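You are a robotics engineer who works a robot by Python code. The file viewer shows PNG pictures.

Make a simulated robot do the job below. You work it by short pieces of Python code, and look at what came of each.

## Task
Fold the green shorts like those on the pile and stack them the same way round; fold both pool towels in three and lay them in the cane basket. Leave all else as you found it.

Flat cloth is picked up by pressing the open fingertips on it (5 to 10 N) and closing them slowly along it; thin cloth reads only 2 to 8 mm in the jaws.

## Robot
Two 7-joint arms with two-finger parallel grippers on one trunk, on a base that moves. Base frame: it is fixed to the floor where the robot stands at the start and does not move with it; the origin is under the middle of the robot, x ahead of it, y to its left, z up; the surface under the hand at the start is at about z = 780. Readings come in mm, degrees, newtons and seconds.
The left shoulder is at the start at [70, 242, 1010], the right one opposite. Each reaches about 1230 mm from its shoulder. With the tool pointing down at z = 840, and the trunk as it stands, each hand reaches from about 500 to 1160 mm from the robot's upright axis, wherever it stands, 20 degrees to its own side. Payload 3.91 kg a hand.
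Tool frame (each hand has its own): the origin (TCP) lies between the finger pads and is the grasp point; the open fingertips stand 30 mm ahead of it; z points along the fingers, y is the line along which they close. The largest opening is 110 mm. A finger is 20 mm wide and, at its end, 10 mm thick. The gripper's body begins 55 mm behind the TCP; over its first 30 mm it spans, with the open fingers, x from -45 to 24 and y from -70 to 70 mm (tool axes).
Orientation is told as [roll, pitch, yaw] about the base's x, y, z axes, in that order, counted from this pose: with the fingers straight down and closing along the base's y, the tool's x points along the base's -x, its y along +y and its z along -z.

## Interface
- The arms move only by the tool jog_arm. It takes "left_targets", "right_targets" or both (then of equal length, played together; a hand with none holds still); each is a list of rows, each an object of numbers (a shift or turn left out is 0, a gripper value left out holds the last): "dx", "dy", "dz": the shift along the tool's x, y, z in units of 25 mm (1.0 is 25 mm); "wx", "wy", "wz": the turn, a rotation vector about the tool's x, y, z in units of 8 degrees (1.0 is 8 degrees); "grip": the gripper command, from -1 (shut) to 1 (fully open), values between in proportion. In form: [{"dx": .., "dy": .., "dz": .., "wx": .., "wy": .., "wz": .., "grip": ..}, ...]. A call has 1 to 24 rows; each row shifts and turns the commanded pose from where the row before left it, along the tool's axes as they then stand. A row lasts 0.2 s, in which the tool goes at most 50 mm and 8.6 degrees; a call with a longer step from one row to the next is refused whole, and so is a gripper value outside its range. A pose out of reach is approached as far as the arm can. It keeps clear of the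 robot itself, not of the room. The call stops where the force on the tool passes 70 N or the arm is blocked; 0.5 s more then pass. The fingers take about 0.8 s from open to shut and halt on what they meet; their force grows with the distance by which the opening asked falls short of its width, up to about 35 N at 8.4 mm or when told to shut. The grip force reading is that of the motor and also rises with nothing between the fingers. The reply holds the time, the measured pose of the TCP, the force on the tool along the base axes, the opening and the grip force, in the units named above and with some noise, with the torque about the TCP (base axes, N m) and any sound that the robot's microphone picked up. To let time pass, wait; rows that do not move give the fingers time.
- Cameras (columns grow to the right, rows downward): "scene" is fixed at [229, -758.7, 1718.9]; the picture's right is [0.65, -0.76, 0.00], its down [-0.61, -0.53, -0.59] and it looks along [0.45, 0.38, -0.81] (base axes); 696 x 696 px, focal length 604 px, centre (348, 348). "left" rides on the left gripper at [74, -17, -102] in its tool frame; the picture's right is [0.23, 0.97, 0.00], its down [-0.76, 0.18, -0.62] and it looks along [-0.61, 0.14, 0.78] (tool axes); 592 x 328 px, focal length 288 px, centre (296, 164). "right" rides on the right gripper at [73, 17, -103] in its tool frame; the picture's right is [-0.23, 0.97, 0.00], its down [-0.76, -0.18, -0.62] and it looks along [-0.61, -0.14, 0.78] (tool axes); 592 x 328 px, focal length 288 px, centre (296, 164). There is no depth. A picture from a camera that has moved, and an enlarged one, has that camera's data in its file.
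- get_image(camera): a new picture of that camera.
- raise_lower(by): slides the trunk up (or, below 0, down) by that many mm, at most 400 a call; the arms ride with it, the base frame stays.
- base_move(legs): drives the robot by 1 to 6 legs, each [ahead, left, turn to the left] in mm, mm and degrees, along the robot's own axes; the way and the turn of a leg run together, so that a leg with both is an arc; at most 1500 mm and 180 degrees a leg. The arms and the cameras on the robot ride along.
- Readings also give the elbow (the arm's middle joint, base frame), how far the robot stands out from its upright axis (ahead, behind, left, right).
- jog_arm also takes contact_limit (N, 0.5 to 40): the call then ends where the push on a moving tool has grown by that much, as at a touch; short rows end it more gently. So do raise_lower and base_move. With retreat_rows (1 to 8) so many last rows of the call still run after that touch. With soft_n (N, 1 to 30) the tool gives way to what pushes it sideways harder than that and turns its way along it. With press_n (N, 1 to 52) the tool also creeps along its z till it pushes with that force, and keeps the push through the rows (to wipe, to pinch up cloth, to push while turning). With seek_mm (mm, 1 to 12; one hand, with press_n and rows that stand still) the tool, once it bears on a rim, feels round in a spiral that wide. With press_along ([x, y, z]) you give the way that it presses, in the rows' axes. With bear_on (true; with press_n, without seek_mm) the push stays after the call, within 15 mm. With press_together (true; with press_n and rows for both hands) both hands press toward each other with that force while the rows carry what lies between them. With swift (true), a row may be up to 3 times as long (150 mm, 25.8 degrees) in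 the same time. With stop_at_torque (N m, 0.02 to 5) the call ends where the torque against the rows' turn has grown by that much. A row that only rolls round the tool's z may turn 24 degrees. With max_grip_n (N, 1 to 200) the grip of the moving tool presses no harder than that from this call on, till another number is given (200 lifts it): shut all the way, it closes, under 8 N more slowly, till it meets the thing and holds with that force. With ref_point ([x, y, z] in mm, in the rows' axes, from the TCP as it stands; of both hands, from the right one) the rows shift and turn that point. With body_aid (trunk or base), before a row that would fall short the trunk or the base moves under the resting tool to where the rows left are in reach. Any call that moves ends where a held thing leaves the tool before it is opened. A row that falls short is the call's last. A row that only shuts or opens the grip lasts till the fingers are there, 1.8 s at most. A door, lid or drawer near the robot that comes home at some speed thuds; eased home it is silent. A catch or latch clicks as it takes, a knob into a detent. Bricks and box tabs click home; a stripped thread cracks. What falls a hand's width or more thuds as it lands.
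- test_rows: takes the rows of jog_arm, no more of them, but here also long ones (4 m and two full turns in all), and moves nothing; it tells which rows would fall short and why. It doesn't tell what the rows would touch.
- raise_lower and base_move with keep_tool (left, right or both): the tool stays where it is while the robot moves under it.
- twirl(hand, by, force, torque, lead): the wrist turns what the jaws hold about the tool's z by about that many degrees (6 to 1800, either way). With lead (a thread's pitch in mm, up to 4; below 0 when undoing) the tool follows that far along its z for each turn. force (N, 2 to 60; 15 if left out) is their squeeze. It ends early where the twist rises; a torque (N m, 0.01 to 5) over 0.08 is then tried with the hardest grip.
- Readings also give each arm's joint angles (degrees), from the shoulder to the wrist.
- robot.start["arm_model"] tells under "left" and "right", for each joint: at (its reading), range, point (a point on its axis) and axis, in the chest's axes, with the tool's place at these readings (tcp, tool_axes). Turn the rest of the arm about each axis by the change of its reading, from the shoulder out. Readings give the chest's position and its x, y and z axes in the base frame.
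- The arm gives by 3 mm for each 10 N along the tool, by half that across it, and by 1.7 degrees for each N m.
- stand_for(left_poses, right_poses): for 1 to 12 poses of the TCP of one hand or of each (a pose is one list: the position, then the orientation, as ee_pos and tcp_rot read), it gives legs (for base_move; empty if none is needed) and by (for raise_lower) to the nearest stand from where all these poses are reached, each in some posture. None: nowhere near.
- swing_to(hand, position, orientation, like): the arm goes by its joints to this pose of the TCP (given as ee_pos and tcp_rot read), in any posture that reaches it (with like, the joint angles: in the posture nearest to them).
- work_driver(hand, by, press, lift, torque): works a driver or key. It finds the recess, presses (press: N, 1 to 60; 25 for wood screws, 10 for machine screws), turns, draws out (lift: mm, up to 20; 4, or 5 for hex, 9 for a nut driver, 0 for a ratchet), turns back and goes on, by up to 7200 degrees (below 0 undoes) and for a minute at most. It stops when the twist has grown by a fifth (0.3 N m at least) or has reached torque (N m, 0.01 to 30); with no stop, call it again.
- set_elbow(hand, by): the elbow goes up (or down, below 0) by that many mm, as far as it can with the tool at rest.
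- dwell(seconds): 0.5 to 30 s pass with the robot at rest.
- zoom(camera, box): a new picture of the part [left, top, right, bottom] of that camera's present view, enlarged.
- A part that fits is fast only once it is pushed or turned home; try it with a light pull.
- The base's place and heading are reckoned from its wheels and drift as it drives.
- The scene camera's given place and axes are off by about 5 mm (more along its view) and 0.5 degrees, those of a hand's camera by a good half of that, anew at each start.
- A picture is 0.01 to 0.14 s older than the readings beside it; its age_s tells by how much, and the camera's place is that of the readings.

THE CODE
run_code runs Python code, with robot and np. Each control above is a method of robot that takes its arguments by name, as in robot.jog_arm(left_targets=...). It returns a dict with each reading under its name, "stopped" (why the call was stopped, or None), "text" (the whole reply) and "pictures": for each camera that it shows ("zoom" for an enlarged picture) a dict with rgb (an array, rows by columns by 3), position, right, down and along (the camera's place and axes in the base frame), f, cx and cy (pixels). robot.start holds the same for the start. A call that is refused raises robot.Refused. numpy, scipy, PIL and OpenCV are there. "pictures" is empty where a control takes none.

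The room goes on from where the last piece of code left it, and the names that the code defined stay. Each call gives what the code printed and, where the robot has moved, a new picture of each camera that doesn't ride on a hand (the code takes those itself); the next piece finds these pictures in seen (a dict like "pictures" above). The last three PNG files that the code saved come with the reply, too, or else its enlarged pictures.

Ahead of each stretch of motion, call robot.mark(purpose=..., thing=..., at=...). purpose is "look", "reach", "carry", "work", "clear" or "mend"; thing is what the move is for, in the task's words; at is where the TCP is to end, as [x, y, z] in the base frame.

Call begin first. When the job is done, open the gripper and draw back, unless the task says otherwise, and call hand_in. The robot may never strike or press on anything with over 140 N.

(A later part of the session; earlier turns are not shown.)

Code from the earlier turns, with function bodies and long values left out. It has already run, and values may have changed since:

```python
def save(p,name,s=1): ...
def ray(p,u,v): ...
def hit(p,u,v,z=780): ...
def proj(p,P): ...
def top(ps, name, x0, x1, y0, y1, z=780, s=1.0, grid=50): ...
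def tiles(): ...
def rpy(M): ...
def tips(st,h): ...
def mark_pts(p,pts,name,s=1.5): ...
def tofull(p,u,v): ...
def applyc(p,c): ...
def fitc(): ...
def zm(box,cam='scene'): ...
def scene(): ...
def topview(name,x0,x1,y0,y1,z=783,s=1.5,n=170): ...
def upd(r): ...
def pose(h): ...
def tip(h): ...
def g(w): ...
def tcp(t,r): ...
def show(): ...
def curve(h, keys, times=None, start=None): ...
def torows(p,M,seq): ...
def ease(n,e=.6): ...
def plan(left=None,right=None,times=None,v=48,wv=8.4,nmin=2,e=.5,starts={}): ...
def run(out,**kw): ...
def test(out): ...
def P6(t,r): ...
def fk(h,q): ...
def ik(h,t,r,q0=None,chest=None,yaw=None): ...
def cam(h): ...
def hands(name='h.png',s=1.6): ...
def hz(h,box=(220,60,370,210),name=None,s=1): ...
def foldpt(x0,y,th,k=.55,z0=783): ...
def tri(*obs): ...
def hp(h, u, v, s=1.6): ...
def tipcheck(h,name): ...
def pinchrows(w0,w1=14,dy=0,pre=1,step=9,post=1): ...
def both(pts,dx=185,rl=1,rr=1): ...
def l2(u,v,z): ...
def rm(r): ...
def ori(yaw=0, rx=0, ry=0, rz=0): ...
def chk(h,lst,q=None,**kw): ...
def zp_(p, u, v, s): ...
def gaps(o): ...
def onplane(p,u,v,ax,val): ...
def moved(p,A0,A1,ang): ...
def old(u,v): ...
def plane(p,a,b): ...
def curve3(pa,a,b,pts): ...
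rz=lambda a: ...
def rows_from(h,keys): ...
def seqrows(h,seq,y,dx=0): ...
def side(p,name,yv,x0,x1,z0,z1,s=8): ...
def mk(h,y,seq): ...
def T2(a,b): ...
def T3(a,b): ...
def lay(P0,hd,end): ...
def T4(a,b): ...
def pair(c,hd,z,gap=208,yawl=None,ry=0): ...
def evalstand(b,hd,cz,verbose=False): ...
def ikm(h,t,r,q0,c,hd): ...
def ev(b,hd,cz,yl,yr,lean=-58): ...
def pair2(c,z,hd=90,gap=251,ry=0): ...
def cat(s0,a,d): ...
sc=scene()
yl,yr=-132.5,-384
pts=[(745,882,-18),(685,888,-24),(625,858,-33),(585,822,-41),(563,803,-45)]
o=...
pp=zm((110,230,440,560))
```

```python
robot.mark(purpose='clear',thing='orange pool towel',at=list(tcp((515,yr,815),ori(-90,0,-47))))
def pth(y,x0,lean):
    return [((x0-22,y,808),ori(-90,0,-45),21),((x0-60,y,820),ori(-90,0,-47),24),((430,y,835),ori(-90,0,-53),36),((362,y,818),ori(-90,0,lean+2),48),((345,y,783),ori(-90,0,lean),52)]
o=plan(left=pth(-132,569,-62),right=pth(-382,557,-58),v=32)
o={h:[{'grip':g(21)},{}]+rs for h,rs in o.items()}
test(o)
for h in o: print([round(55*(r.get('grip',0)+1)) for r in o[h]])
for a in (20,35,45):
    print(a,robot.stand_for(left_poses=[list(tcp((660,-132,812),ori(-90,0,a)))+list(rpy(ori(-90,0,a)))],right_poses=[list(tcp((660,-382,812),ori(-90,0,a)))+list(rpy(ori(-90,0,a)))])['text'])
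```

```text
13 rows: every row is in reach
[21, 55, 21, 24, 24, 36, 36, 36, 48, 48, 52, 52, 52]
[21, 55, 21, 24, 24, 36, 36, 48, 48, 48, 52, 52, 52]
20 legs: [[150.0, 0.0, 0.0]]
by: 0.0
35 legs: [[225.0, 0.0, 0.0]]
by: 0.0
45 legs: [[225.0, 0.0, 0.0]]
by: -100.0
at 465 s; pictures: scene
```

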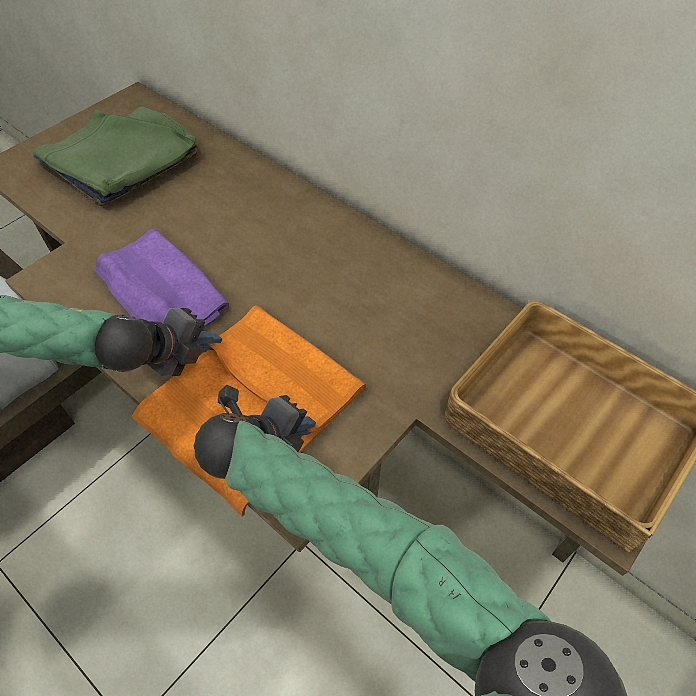

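```python
r=run(o); show()
pp=zm((110,230,440,560));top(pp,'t.png',330,780,-500,0,z=788,s=1.8)
ps=hands()
for a in (0,10,20,30):
    chk('left',[((660,-132,815),ori(-90,0,a))]);chk('right',[((660,-382,815),ori(-90,0,a))])
```

```text
t 468.7 stopped None
left tip [ 344.7 -132.4  783.1] rot [61.7, 0.0, -89.9] F [0.3, 0.0, -0.9] w 52.6 gf 0.1 q [60.0, 67.9, -98.1, 133.1, -11.3, -59.0, 3.8] el [-95.0, 270.0, 1060.0]
right tip [ 344.5 -381.9  782.3] rot [58.0, 0.2, -90.0] F [-0.9, -0.8, -0.3] w 51.5 gf 0.1 q [87.7, 15.7, -125.2, 126.4, -160.4, 101.8, 42.2] el [378.0, -763.0, 1141.0]
left [ 660 -132  815] [  0.   0. -90.] err 0.0 [ 70.  29. -69.  68.  69. -93. -64.] elbow [ 198.   59. 1024.]
right [ 660 -382  815] [  0.   0. -90.] err 0.0 [  77.   19.  -85.   69. -102.   87.  -32.] elbow [ 366. -785. 1072.]
left [ 660 -132  815] [-10.   0. -90.] err 0.0 [  70.   24.  -65.   58.   70. -102.  -68.] elbow [ 221.   19. 1019.]
right [ 660 -382  815] [-10.   0. -90.] err 0.0 [ 75.  16. -80.  61. -97.  95. -37.] elbow [ 365. -755. 1055.]
left [ 660 -132  815] [-20.   0. -90.] err 0.0 [  70.   19.  -62.   47.   67. -111.  -73.] elbow [ 246.  -29. 1020.]
right [ 660 -382  815] [-20.   0. -90.] err 0.0 [ 74.  11. -75.  51. -95. 103. -42.] elbow [ 364. -717. 1044.]
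left [ 660 -132  815] [-30.   0. -90.] err 0.0 [  75.   13.  -72.   33.   76. -115.  -79.] elbow [ 275.  -78. 1057.]
right [ 660 -382  815] [-30.   0. -90.] err 0.0 [ 73.   6. -71.  39. -94. 111. -48.] elbow [ 361. -668. 1042.]
at 469 s; pictures: scene, t.png, h.png
```

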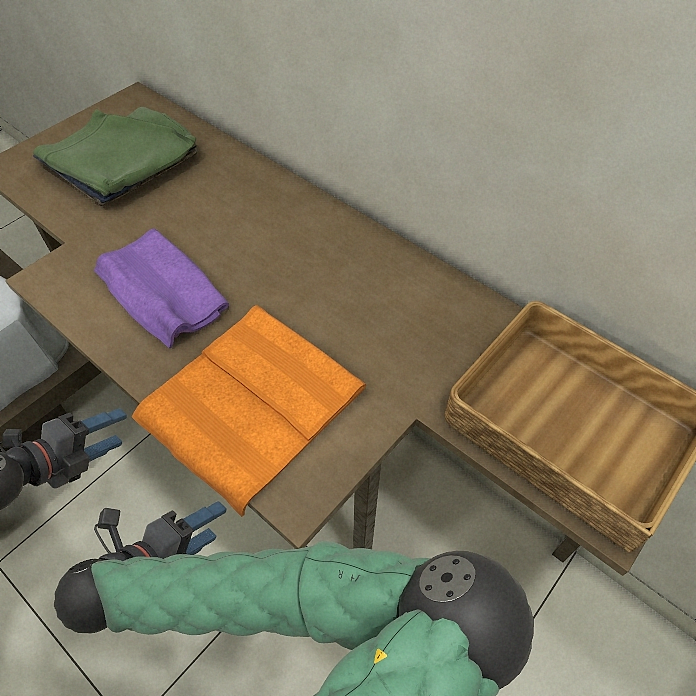

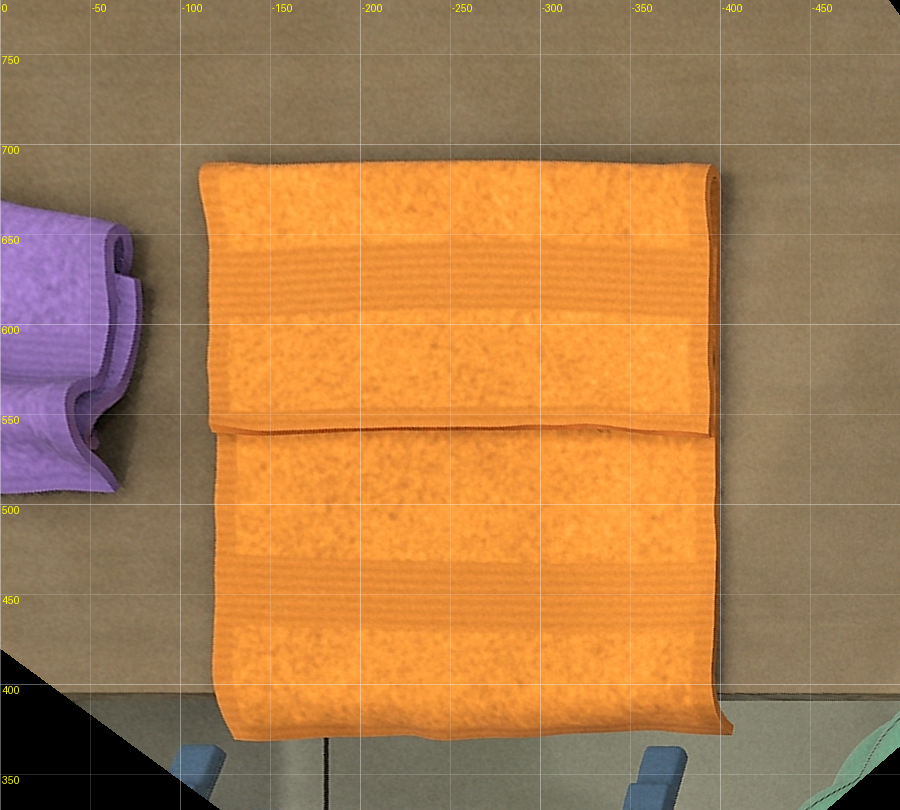

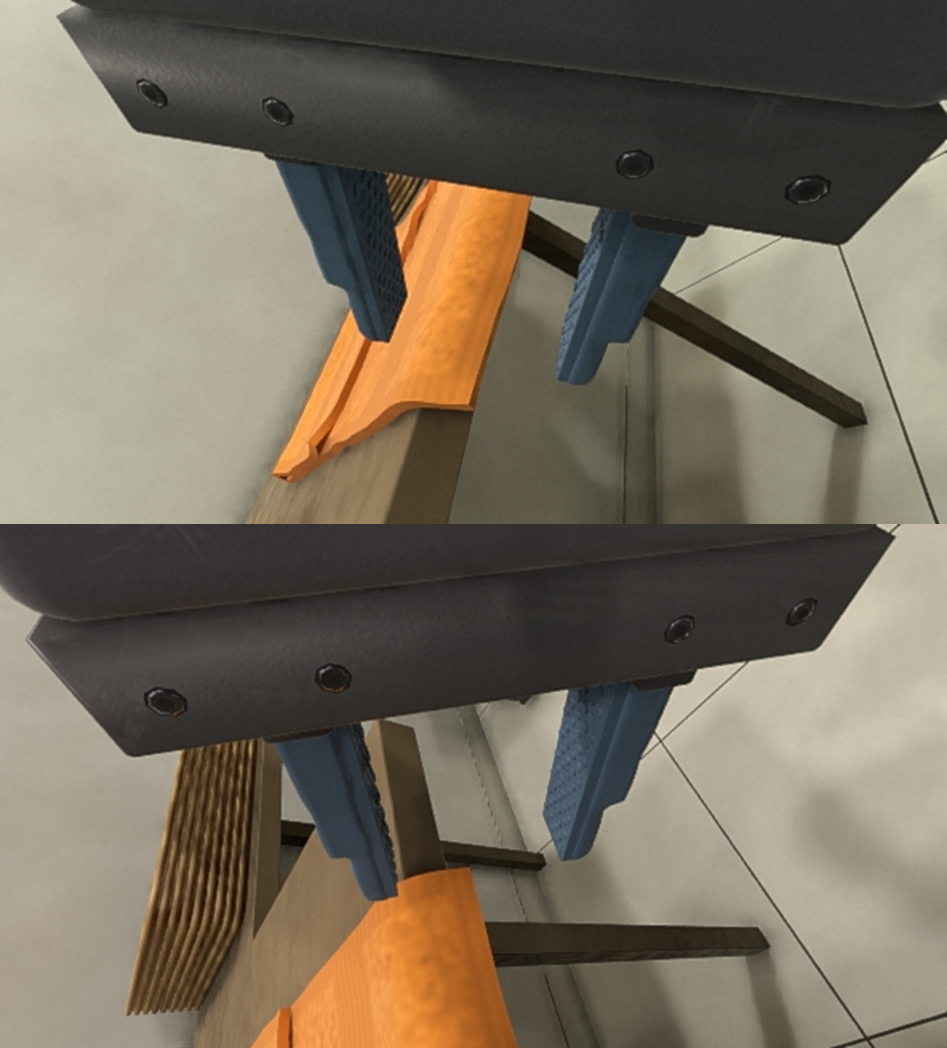

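```python
for h,p,(u,v),P in (('left',ps[0],(472,403),(369,-131,788)),('right',ps[1],(470,868),(374,-407,788))):
    uv=proj(pp,np.array(P,float))
    print(h,tri((p,*hp(h,u,v)),(pp,*uv)))
```

```text
left (array([ 371. , -119.8,  768.6]), [1.7, 1.7])
right (array([ 377.3, -398. ,  760.8]), [1.5, 1.5])
at 469 s; pictures: none, as the robot has not moved
```

```python
robot.mark(purpose='reach',thing='orange pool towel',at=list(tcp((393,-384,788),ori(-90,0,-58))))
L=seqrows('left',[(354,776,-62,56),(374,771,-62,56),(396,770,-62,56),(410,770,-62,56),(410,770,-62,50),(403,778,-62,40),(397,783,-62,26),(394,787,-62,12),(393,788,-62,0),(393,788,-62,0),(393,788,-62,0),(393,788,-62,0)],-134)
R=seqrows('right',[(354,774,-58,60),(376,767,-58,60),(400,766,-58,60),(416,766,-58,60),(416,766,-58,54),(404,775,-58,42),(398,782,-58,27),(395,786,-58,13),(393,788,-58,0),(393,788,-58,0),(393,788,-58,0),(393,788,-58,0)],-384)
r=upd(robot.jog_arm(left_targets=L,right_targets=R)); show()
ps=hands()
pp=zm((90,350,310,570)); save(pp,'z.png',1.4)
```

```text
t 471.5 stopped stopped in row 10 (left hand): the held thing left the tool; the commanded pose is now the measured one
left tip [ 394.7 -133.3  786.6] rot [62.0, 0.1, -89.9] F [0.1, 0.3, -0.8] w 2.9 gf 34.9 q [62.2, 64.8, -96.7, 128.5, -7.7, -57.2, 2.3] el [-65.0, 260.0, 1057.0]
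right tip [ 394.8 -383.6  786.8] rot [58.2, -0.1, -90.0] F [-0.4, -1.0, -0.5] w 7.9 gf 14.1 q [89.8, 17.7, -125.1, 122.9, -160.1, 96.3, 39.5] el [378.0, -782.0, 1160.0]
at 471 s; pictures: scene, h.png, z.png
```

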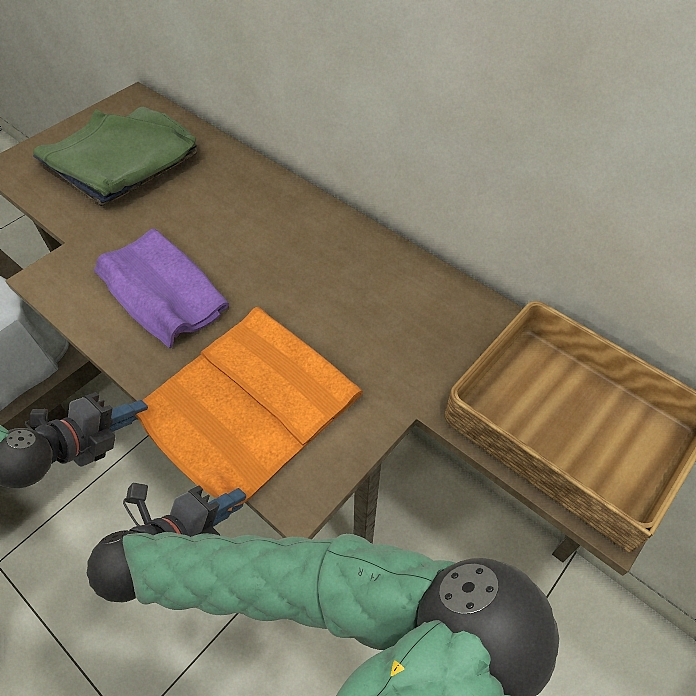

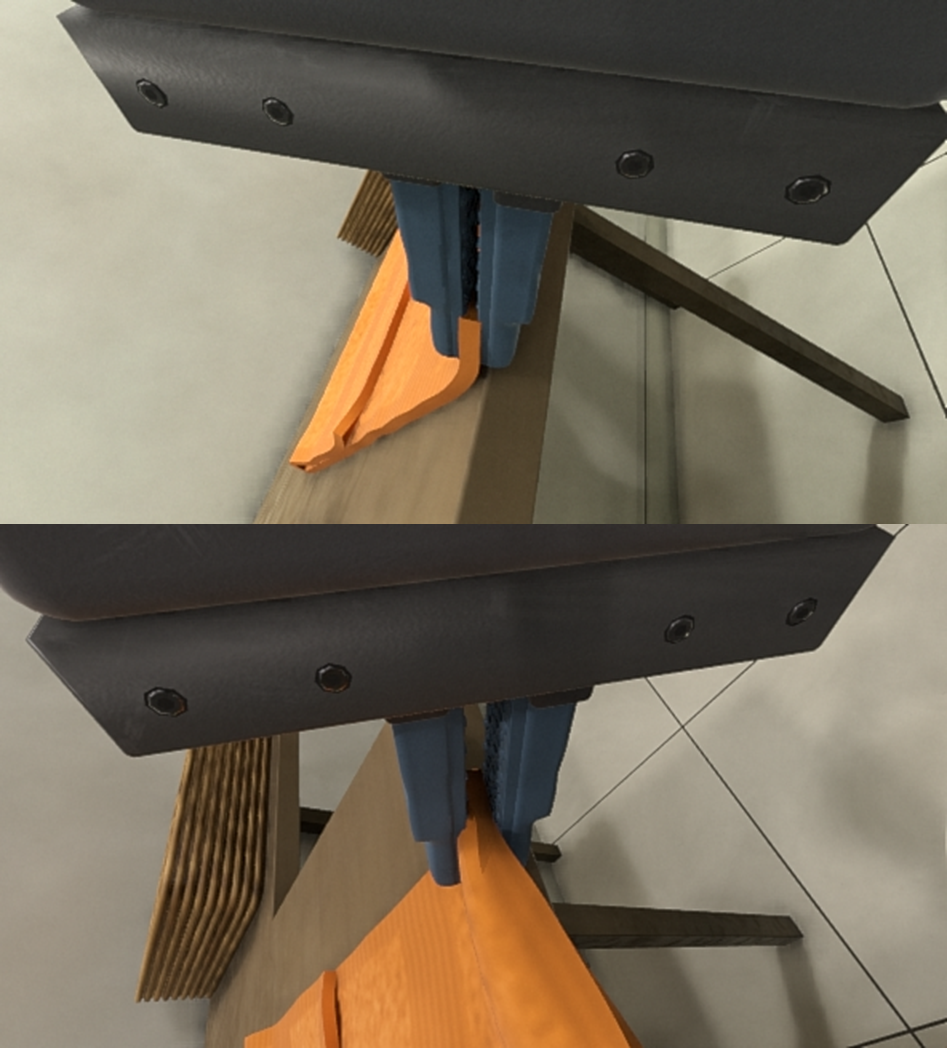

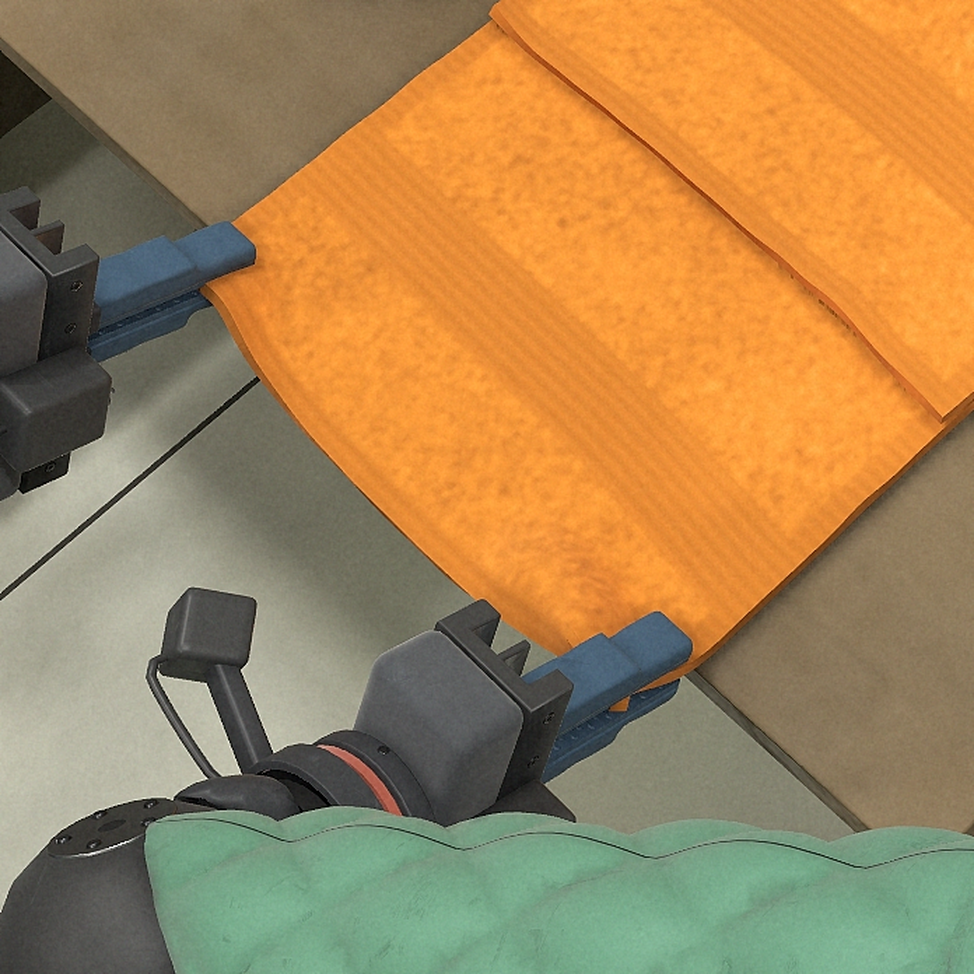

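```python
r=upd(robot.jog_arm(left_targets=[{'grip':-1.0},{}],right_targets=[{'grip':-1.0},{}])); show()
pp=zm((110,230,440,560));top(pp,'t.png',330,780,-500,0,z=788,s=1.8)
p1=hz('left',(230,60,380,210));p2=hz('right',(215,60,365,210))
```

```text
t 472.2 stopped None
left tip [ 393.6 -133.5  787.5] rot [62.0, 0.1, -89.9] F [-0.5, 0.3, -0.7] w 2.9 gf 35.1 q [62.1, 64.8, -96.7, 128.6, -7.7, -57.3, 2.4] el [-66.0, 261.0, 1057.0]
right tip [ 393.8 -383.8  787.6] rot [58.2, -0.1, -90.0] F [-0.5, -1.0, -0.3] w 8.3 gf 12.9 q [89.8, 17.7, -125.1, 123.0, -160.0, 96.4, 39.6] el [378.0, -782.0, 1160.0]
at 472 s; pictures: scene, t.png, hz_left.png, hz_right.png
```

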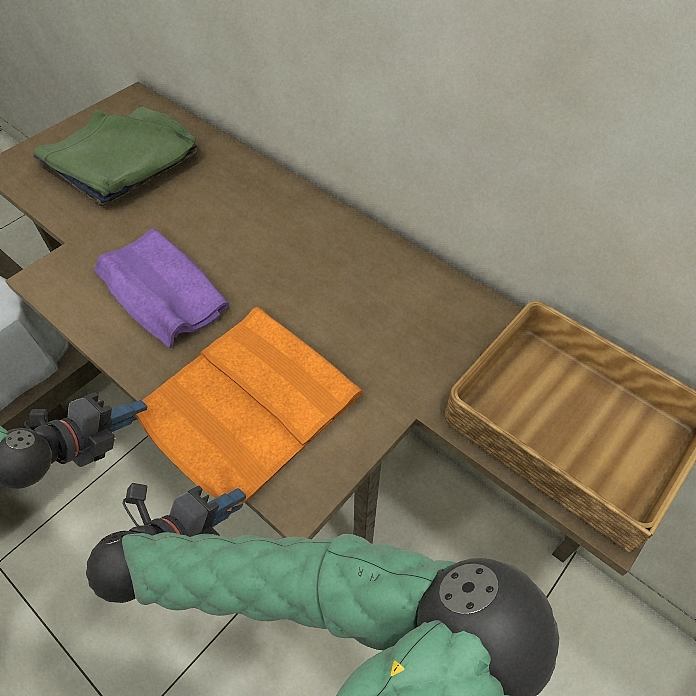

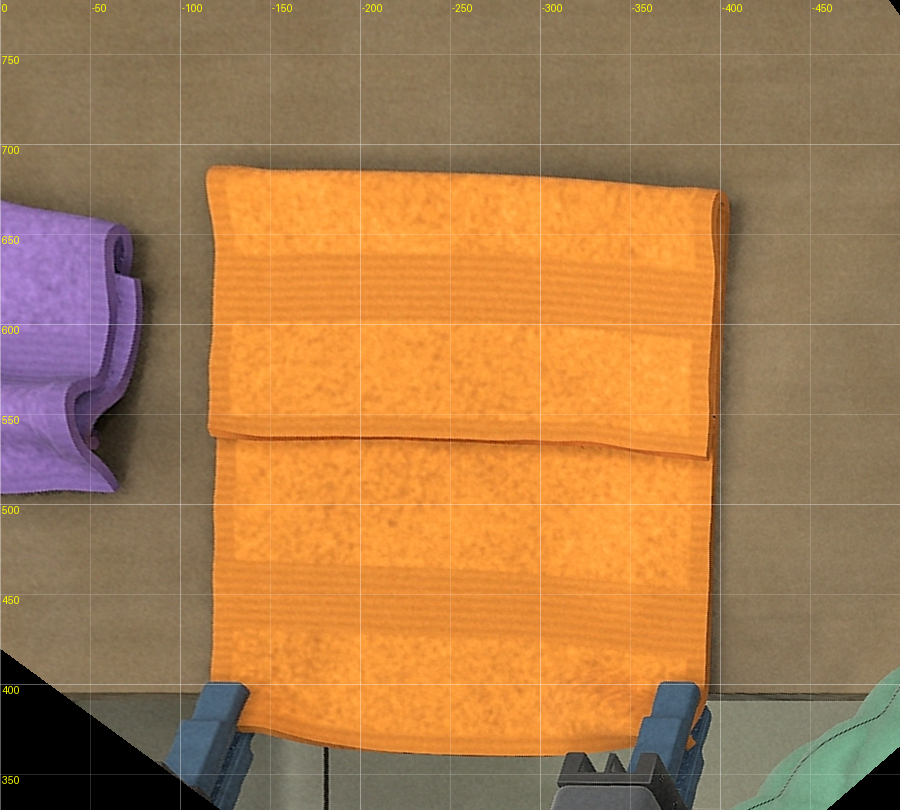

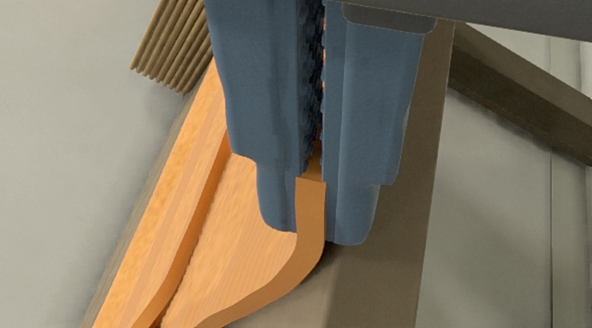

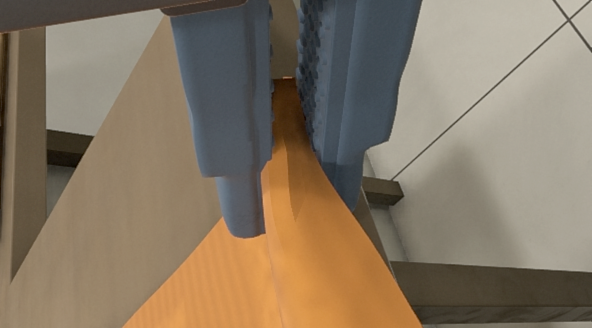

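```python
pz=zm((205,475,265,535)); save(pz,'z.png',1.2)
p2=hz('right',(255,95,335,175),s=1.6)
```

```text
at 472 s; pictures: z.png, hz_right.png
```

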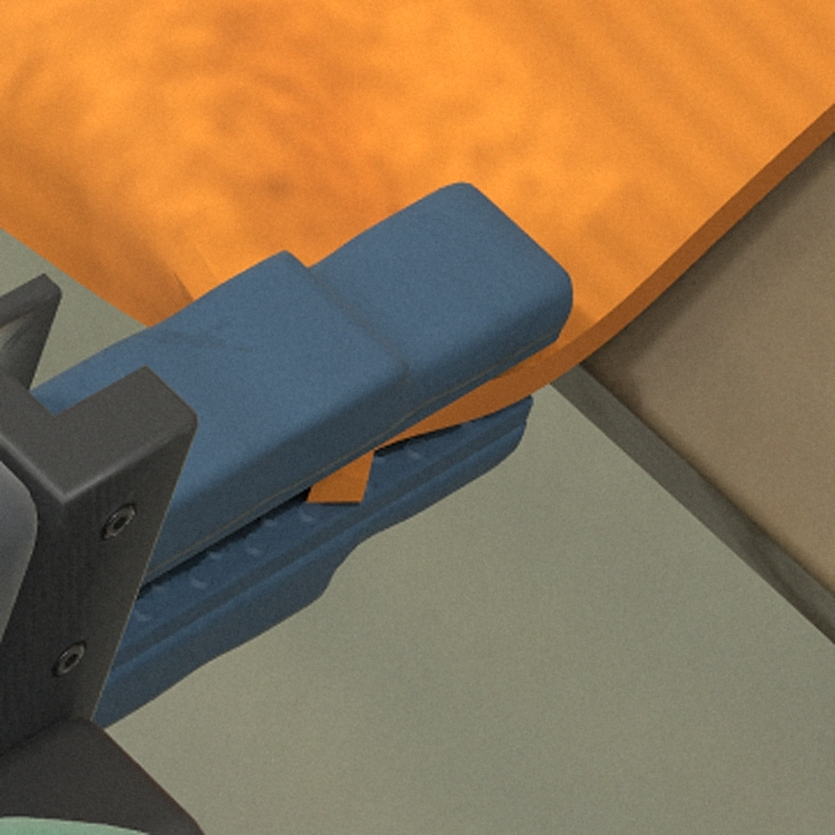

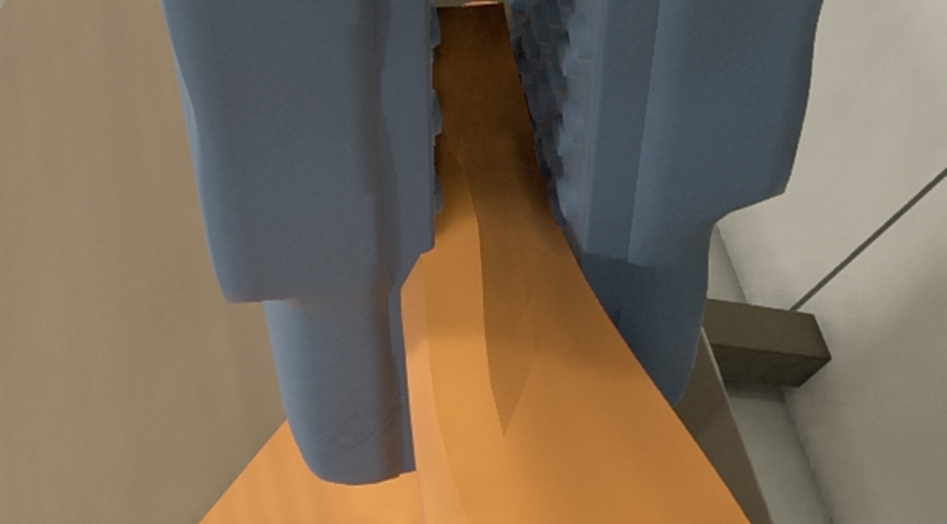

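```python
Lp=[((432,-134,846),ori(-90,0,-45)),((490,-134,892),ori(-90,0,-26)),((548,-134,897),ori(-90,0,-10)),((603,-134,864),ori(-90,0,3)),((642,-134,827),ori(-90,0,11)),((658,-134,807),ori(-90,0,15))]
Rp=[((428,-384,841),ori(-90,0,-43)),((480,-385,882),ori(-90,0,-25)),((532,-386,885),ori(-90,0,-10)),((580,-386,856),ori(-90,0,3)),((614,-387,824),ori(-90,0,11)),((628,-387,807),ori(-90,0,15))]
o=plan(left=Lp,right=Rp,v=28)
test(o);gaps(o)
```

```text
19 rows: every row is in reach
[250. 250. 250. 250. 250. 250. 251. 251. 251. 252. 252. 253. 253. 253.
 254. 254. 255. 255. 255.]
at 472 s; pictures: scene
```

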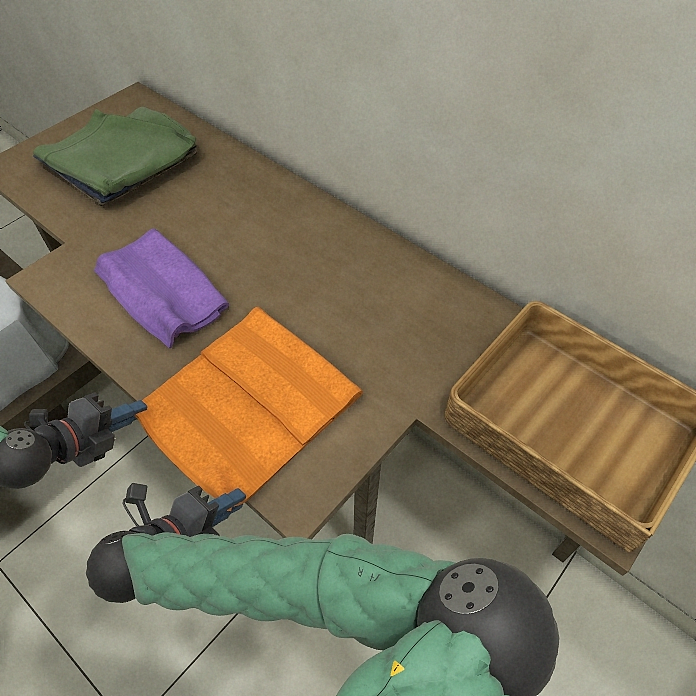

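```python
robot.mark(purpose='work',thing='orange pool towel',at=list(tcp((628,-387,807),ori(-90,0,15))))
r=run(o); show()
pp=zm((110,230,440,560));top(pp,'t.png',330,780,-500,0,z=792,s=1.8)
ps=hands()
```

```text
t 476.6 stopped None
left tip [ 658.5 -134.1  807.8] rot [-14.7, 0.2, -89.8] F [-0.3, 0.3, -0.4] w 2.9 gf 34.8 q [83.5, 25.7, -95.8, 57.4, 95.1, -92.6, -66.1] el [238.0, 29.0, 1124.0]
right tip [ 628.  -387.4  808. ] rot [-14.7, 0.3, -90.1] F [0.8, 0.4, -0.2] w 4.0 gf 35.0 q [86.8, 18.0, -102.2, 67.2, -75.6, 84.1, -34.8] el [377.0, -780.0, 1147.0]
at 477 s; pictures: scene, t.png, h.png
```

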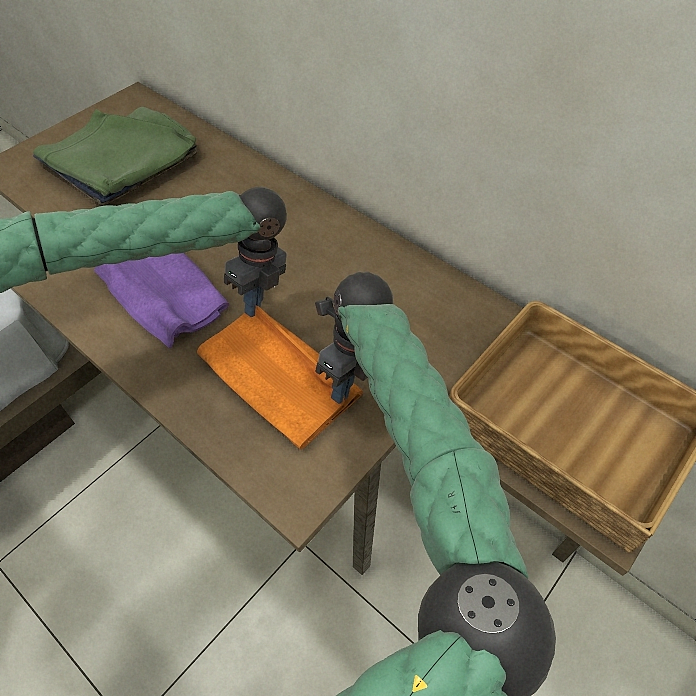

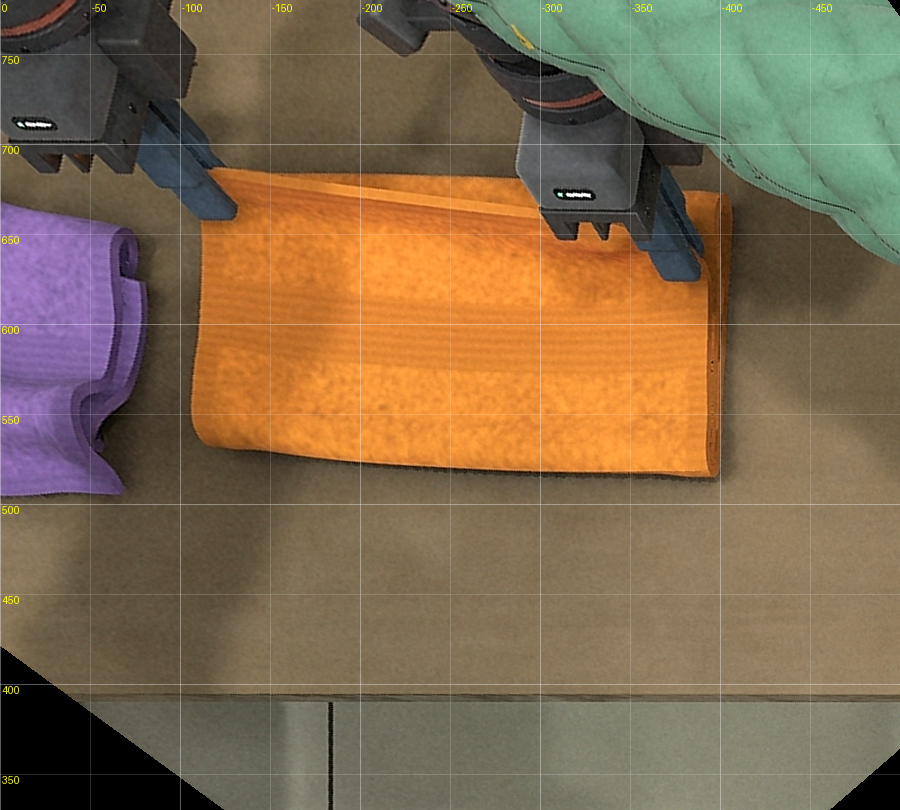

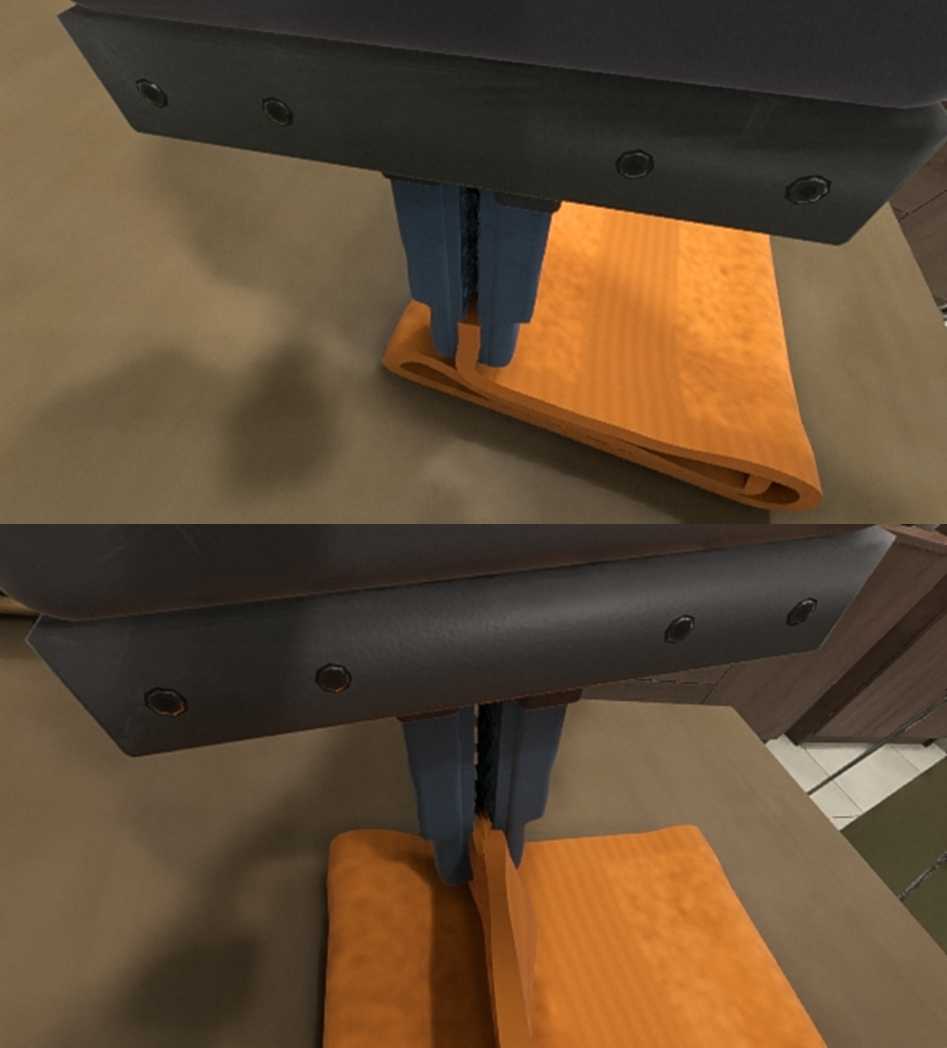

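```python
robot.mark(purpose='clear',thing='orange pool towel',at=list(tcp((675,-387,850),ori(-90,0,0))))
L=seqrows('left',[(658,808,15,24),(659,808,15,28),(666,809,14,28),(680,812,11,28),(696,818,7,28),(704,832,3,28),(700,850,0,28)],-134)
R=seqrows('right',[(628,808,15,24),(629,808,15,28),(638,809,14,28),(655,812,11,28),(675,818,7,28),(688,832,3,28),(686,850,0,28)],-387)
o={'left':L,'right':R};test(o)
r=run(o); show()
pp=zm((170,260,400,490));save(pp,'z.png',1.3);top(pp,'t.png',450,750,-480,-50,z=794,s=2)
ps=hands()
```

```text
7 rows: every row is in reach
t 479.4 stopped None
left tip [ 699.5 -134.1  850.8] rot [-0.5, -0.1, -90.2] F [0.0, 0.1, -0.5] w 27.7 gf 0.1 q [86.5, 28.3, -95.1, 62.6, 90.2, -82.4, -63.8] el [228.0, 50.0, 1149.0]
right tip [ 685.5 -386.7  850. ] rot [-0.3, 0.0, -90.1] F [0.2, 0.0, -0.3] w 28.1 gf 0.0 q [91.7, 18.1, -104.9, 68.3, -83.3, 77.0, -32.6] el [378.0, -779.9, 1188.0]
at 479 s; pictures: scene, z.png, t.png, h.png
```

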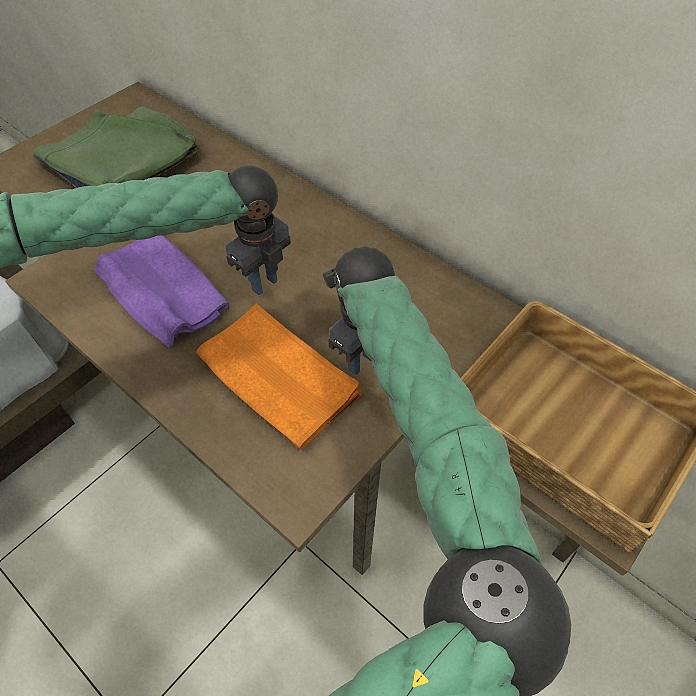

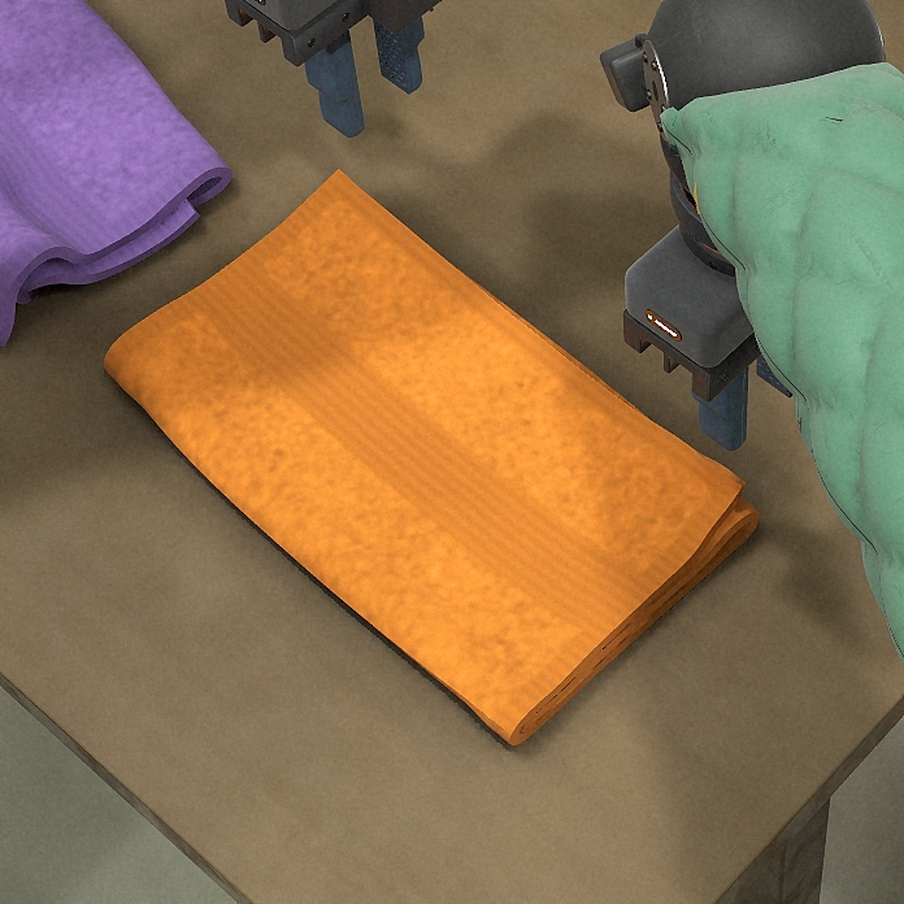

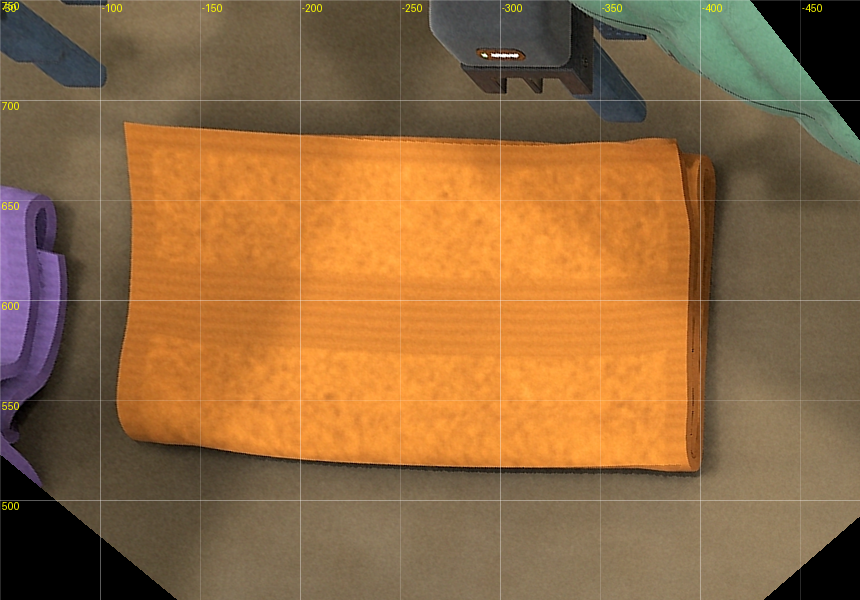

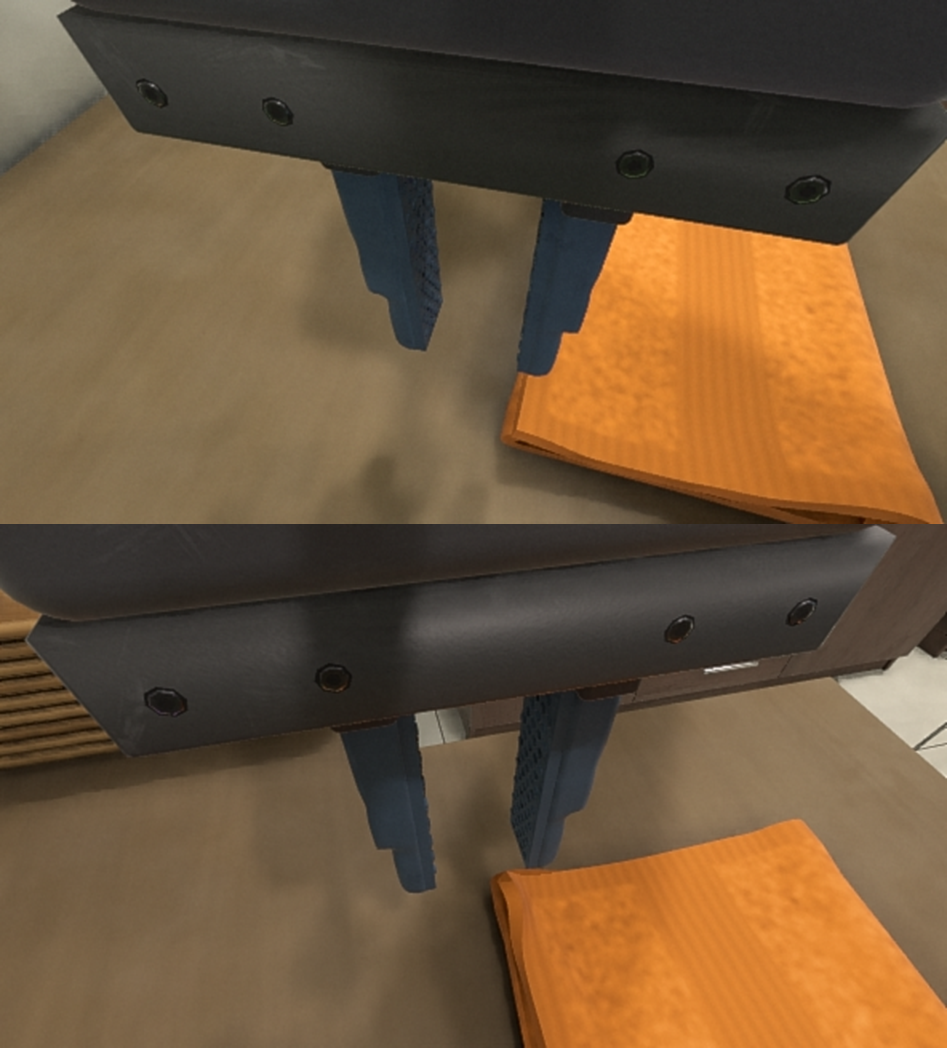

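```python
robot.mark(purpose='reach',thing='orange pool towel',at=list(tcp((586,-350,796),ori(-90))))
o=plan(left=[((640,-152,838),ori(-90)),((598,-165,796),ori(-90))],right=[((628,-365,838),ori(-90)),((586,-350,796),ori(-90))],v=30)
r=run(o); show()
robot.mark(purpose='work',thing='orange pool towel',at=list(tcp((429,-350,790),ori(-90))))
pr=np.array([.06,.11,.14,.16,.16,.16,.13,.08])
L=[{}]*4+[{'dy':float(-168*k/25)} for k in pr];R=[{}]*4+[{'dy':float(-157*k/25)} for k in pr]
r=upd(robot.jog_arm(left_targets=L,right_targets=R,press_n=5)); show()
pp=zm((100,320,340,560));save(pp,'z.png',1.3);top(pp,'t.png',320,620,-480,-50,z=794,s=2)
ps=hands()
```

```text
t 481.5 stopped None
left tip [ 599.3 -165.3  794.3] rot [0.1, -0.2, -90.2] F [-0.3, 0.5, -0.4] w 27.7 gf 0.0 q [84.0, 36.1, -97.7, 82.1, 86.1, -77.6, -51.4] el [183.0, 109.0, 1130.0]
right tip [ 586.5 -351.1  795.1] rot [-0.1, -0.2, -90.0] F [-0.1, 0.1, 0.0] w 28.1 gf 0.0 q [89.8, 19.1, -107.1, 81.4, -88.1, 72.9, -19.9] el [377.0, -790.0, 1170.0]
t 484.3 stopped None
left tip [ 433.3 -165.7  789.8] rot [0.6, -0.2, -90.3] F [2.3, 0.2, 6.0] w 27.4 gf 0.0 q [81.5, 49.1, -97.4, 107.6, 79.5, -78.0, -38.3] el [91.0, 193.0, 1122.0]
right tip [ 430.4 -351.2  790.4] rot [0.2, -0.1, -90.0] F [2.2, -0.1, 4.9] w 27.7 gf 0.0 q [90.3, 23.0, -108.5, 102.9, -94.7, 71.9, -1.2] el [371.0, -827.0, 1174.0]
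at 484 s; pictures: scene, z.png, t.png, h.png
```

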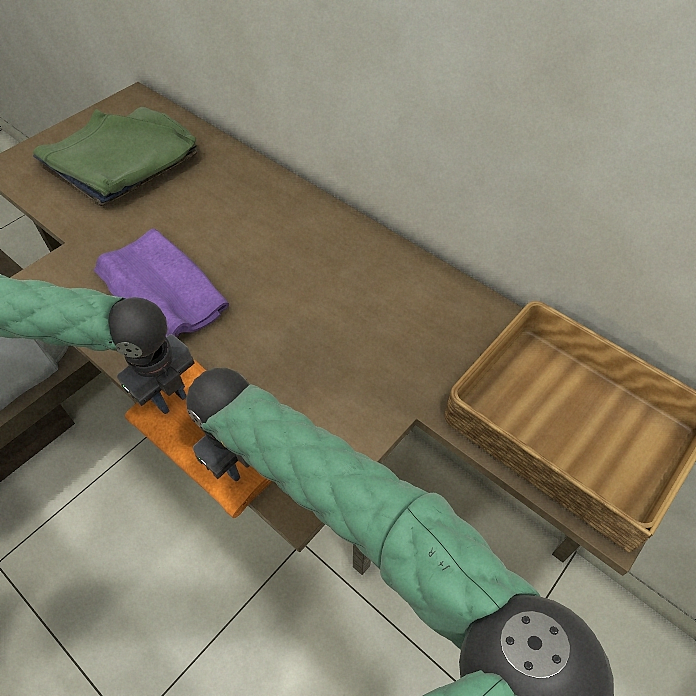

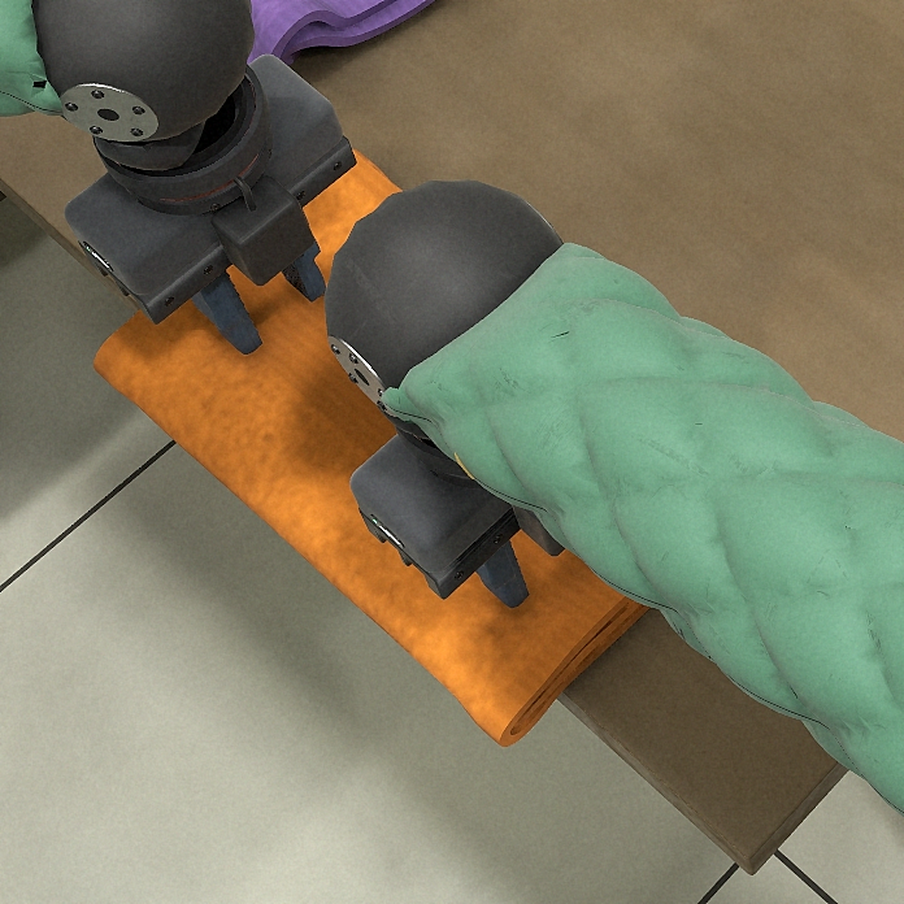

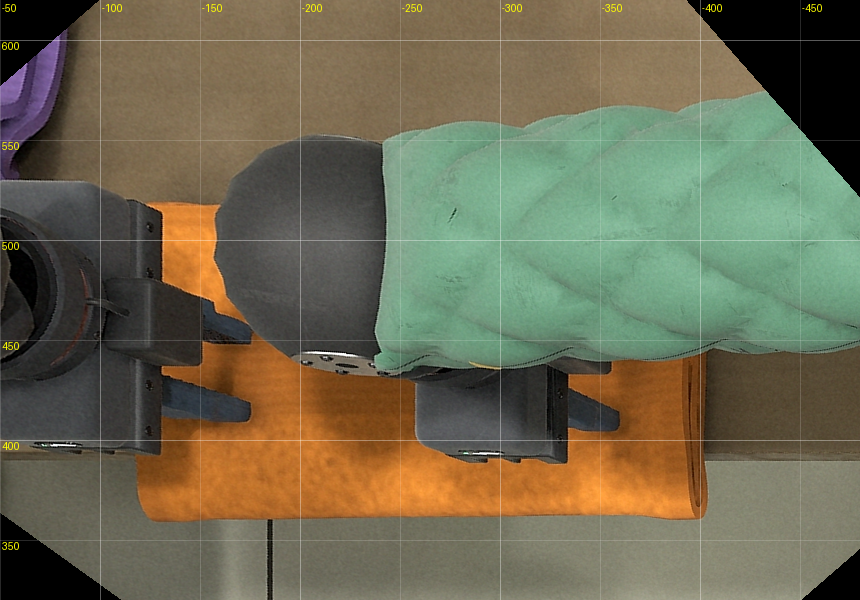

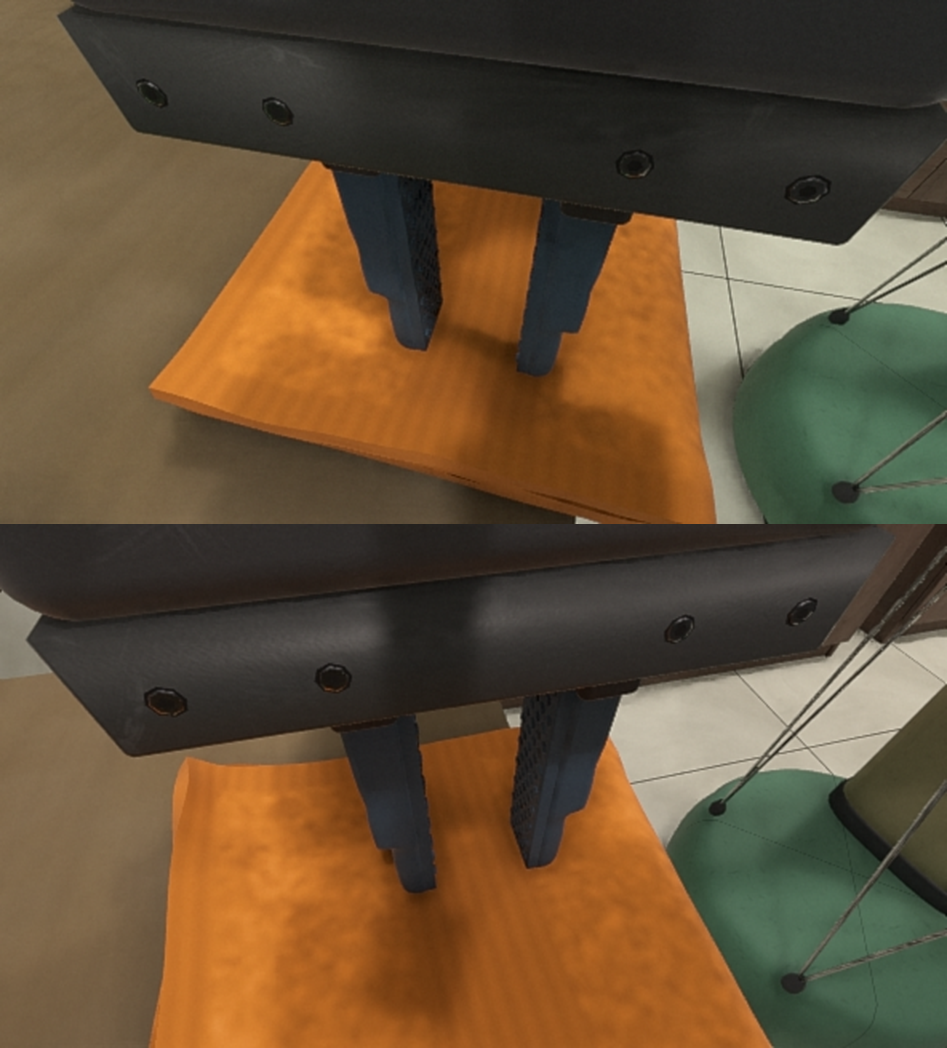

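```python
for uv in ((158,322),(355,160),(445,597)):
    print(hit(pp,uv[0]/1.3,uv[1]/1.3,875).round(1))
pb=zm((430,290,696,556));top(pb,'b1.png',680,1040,-940,-500,z=863,s=2);top(pb,'b2.png',680,1040,-940,-500,z=787,s=2)
```

```text
[ 379.2 -184.2  875. ]
[ 488.9 -183.5  875. ]
[ 375.2 -369.5  875. ]
at 484 s; pictures: b1.png, b2.png
```

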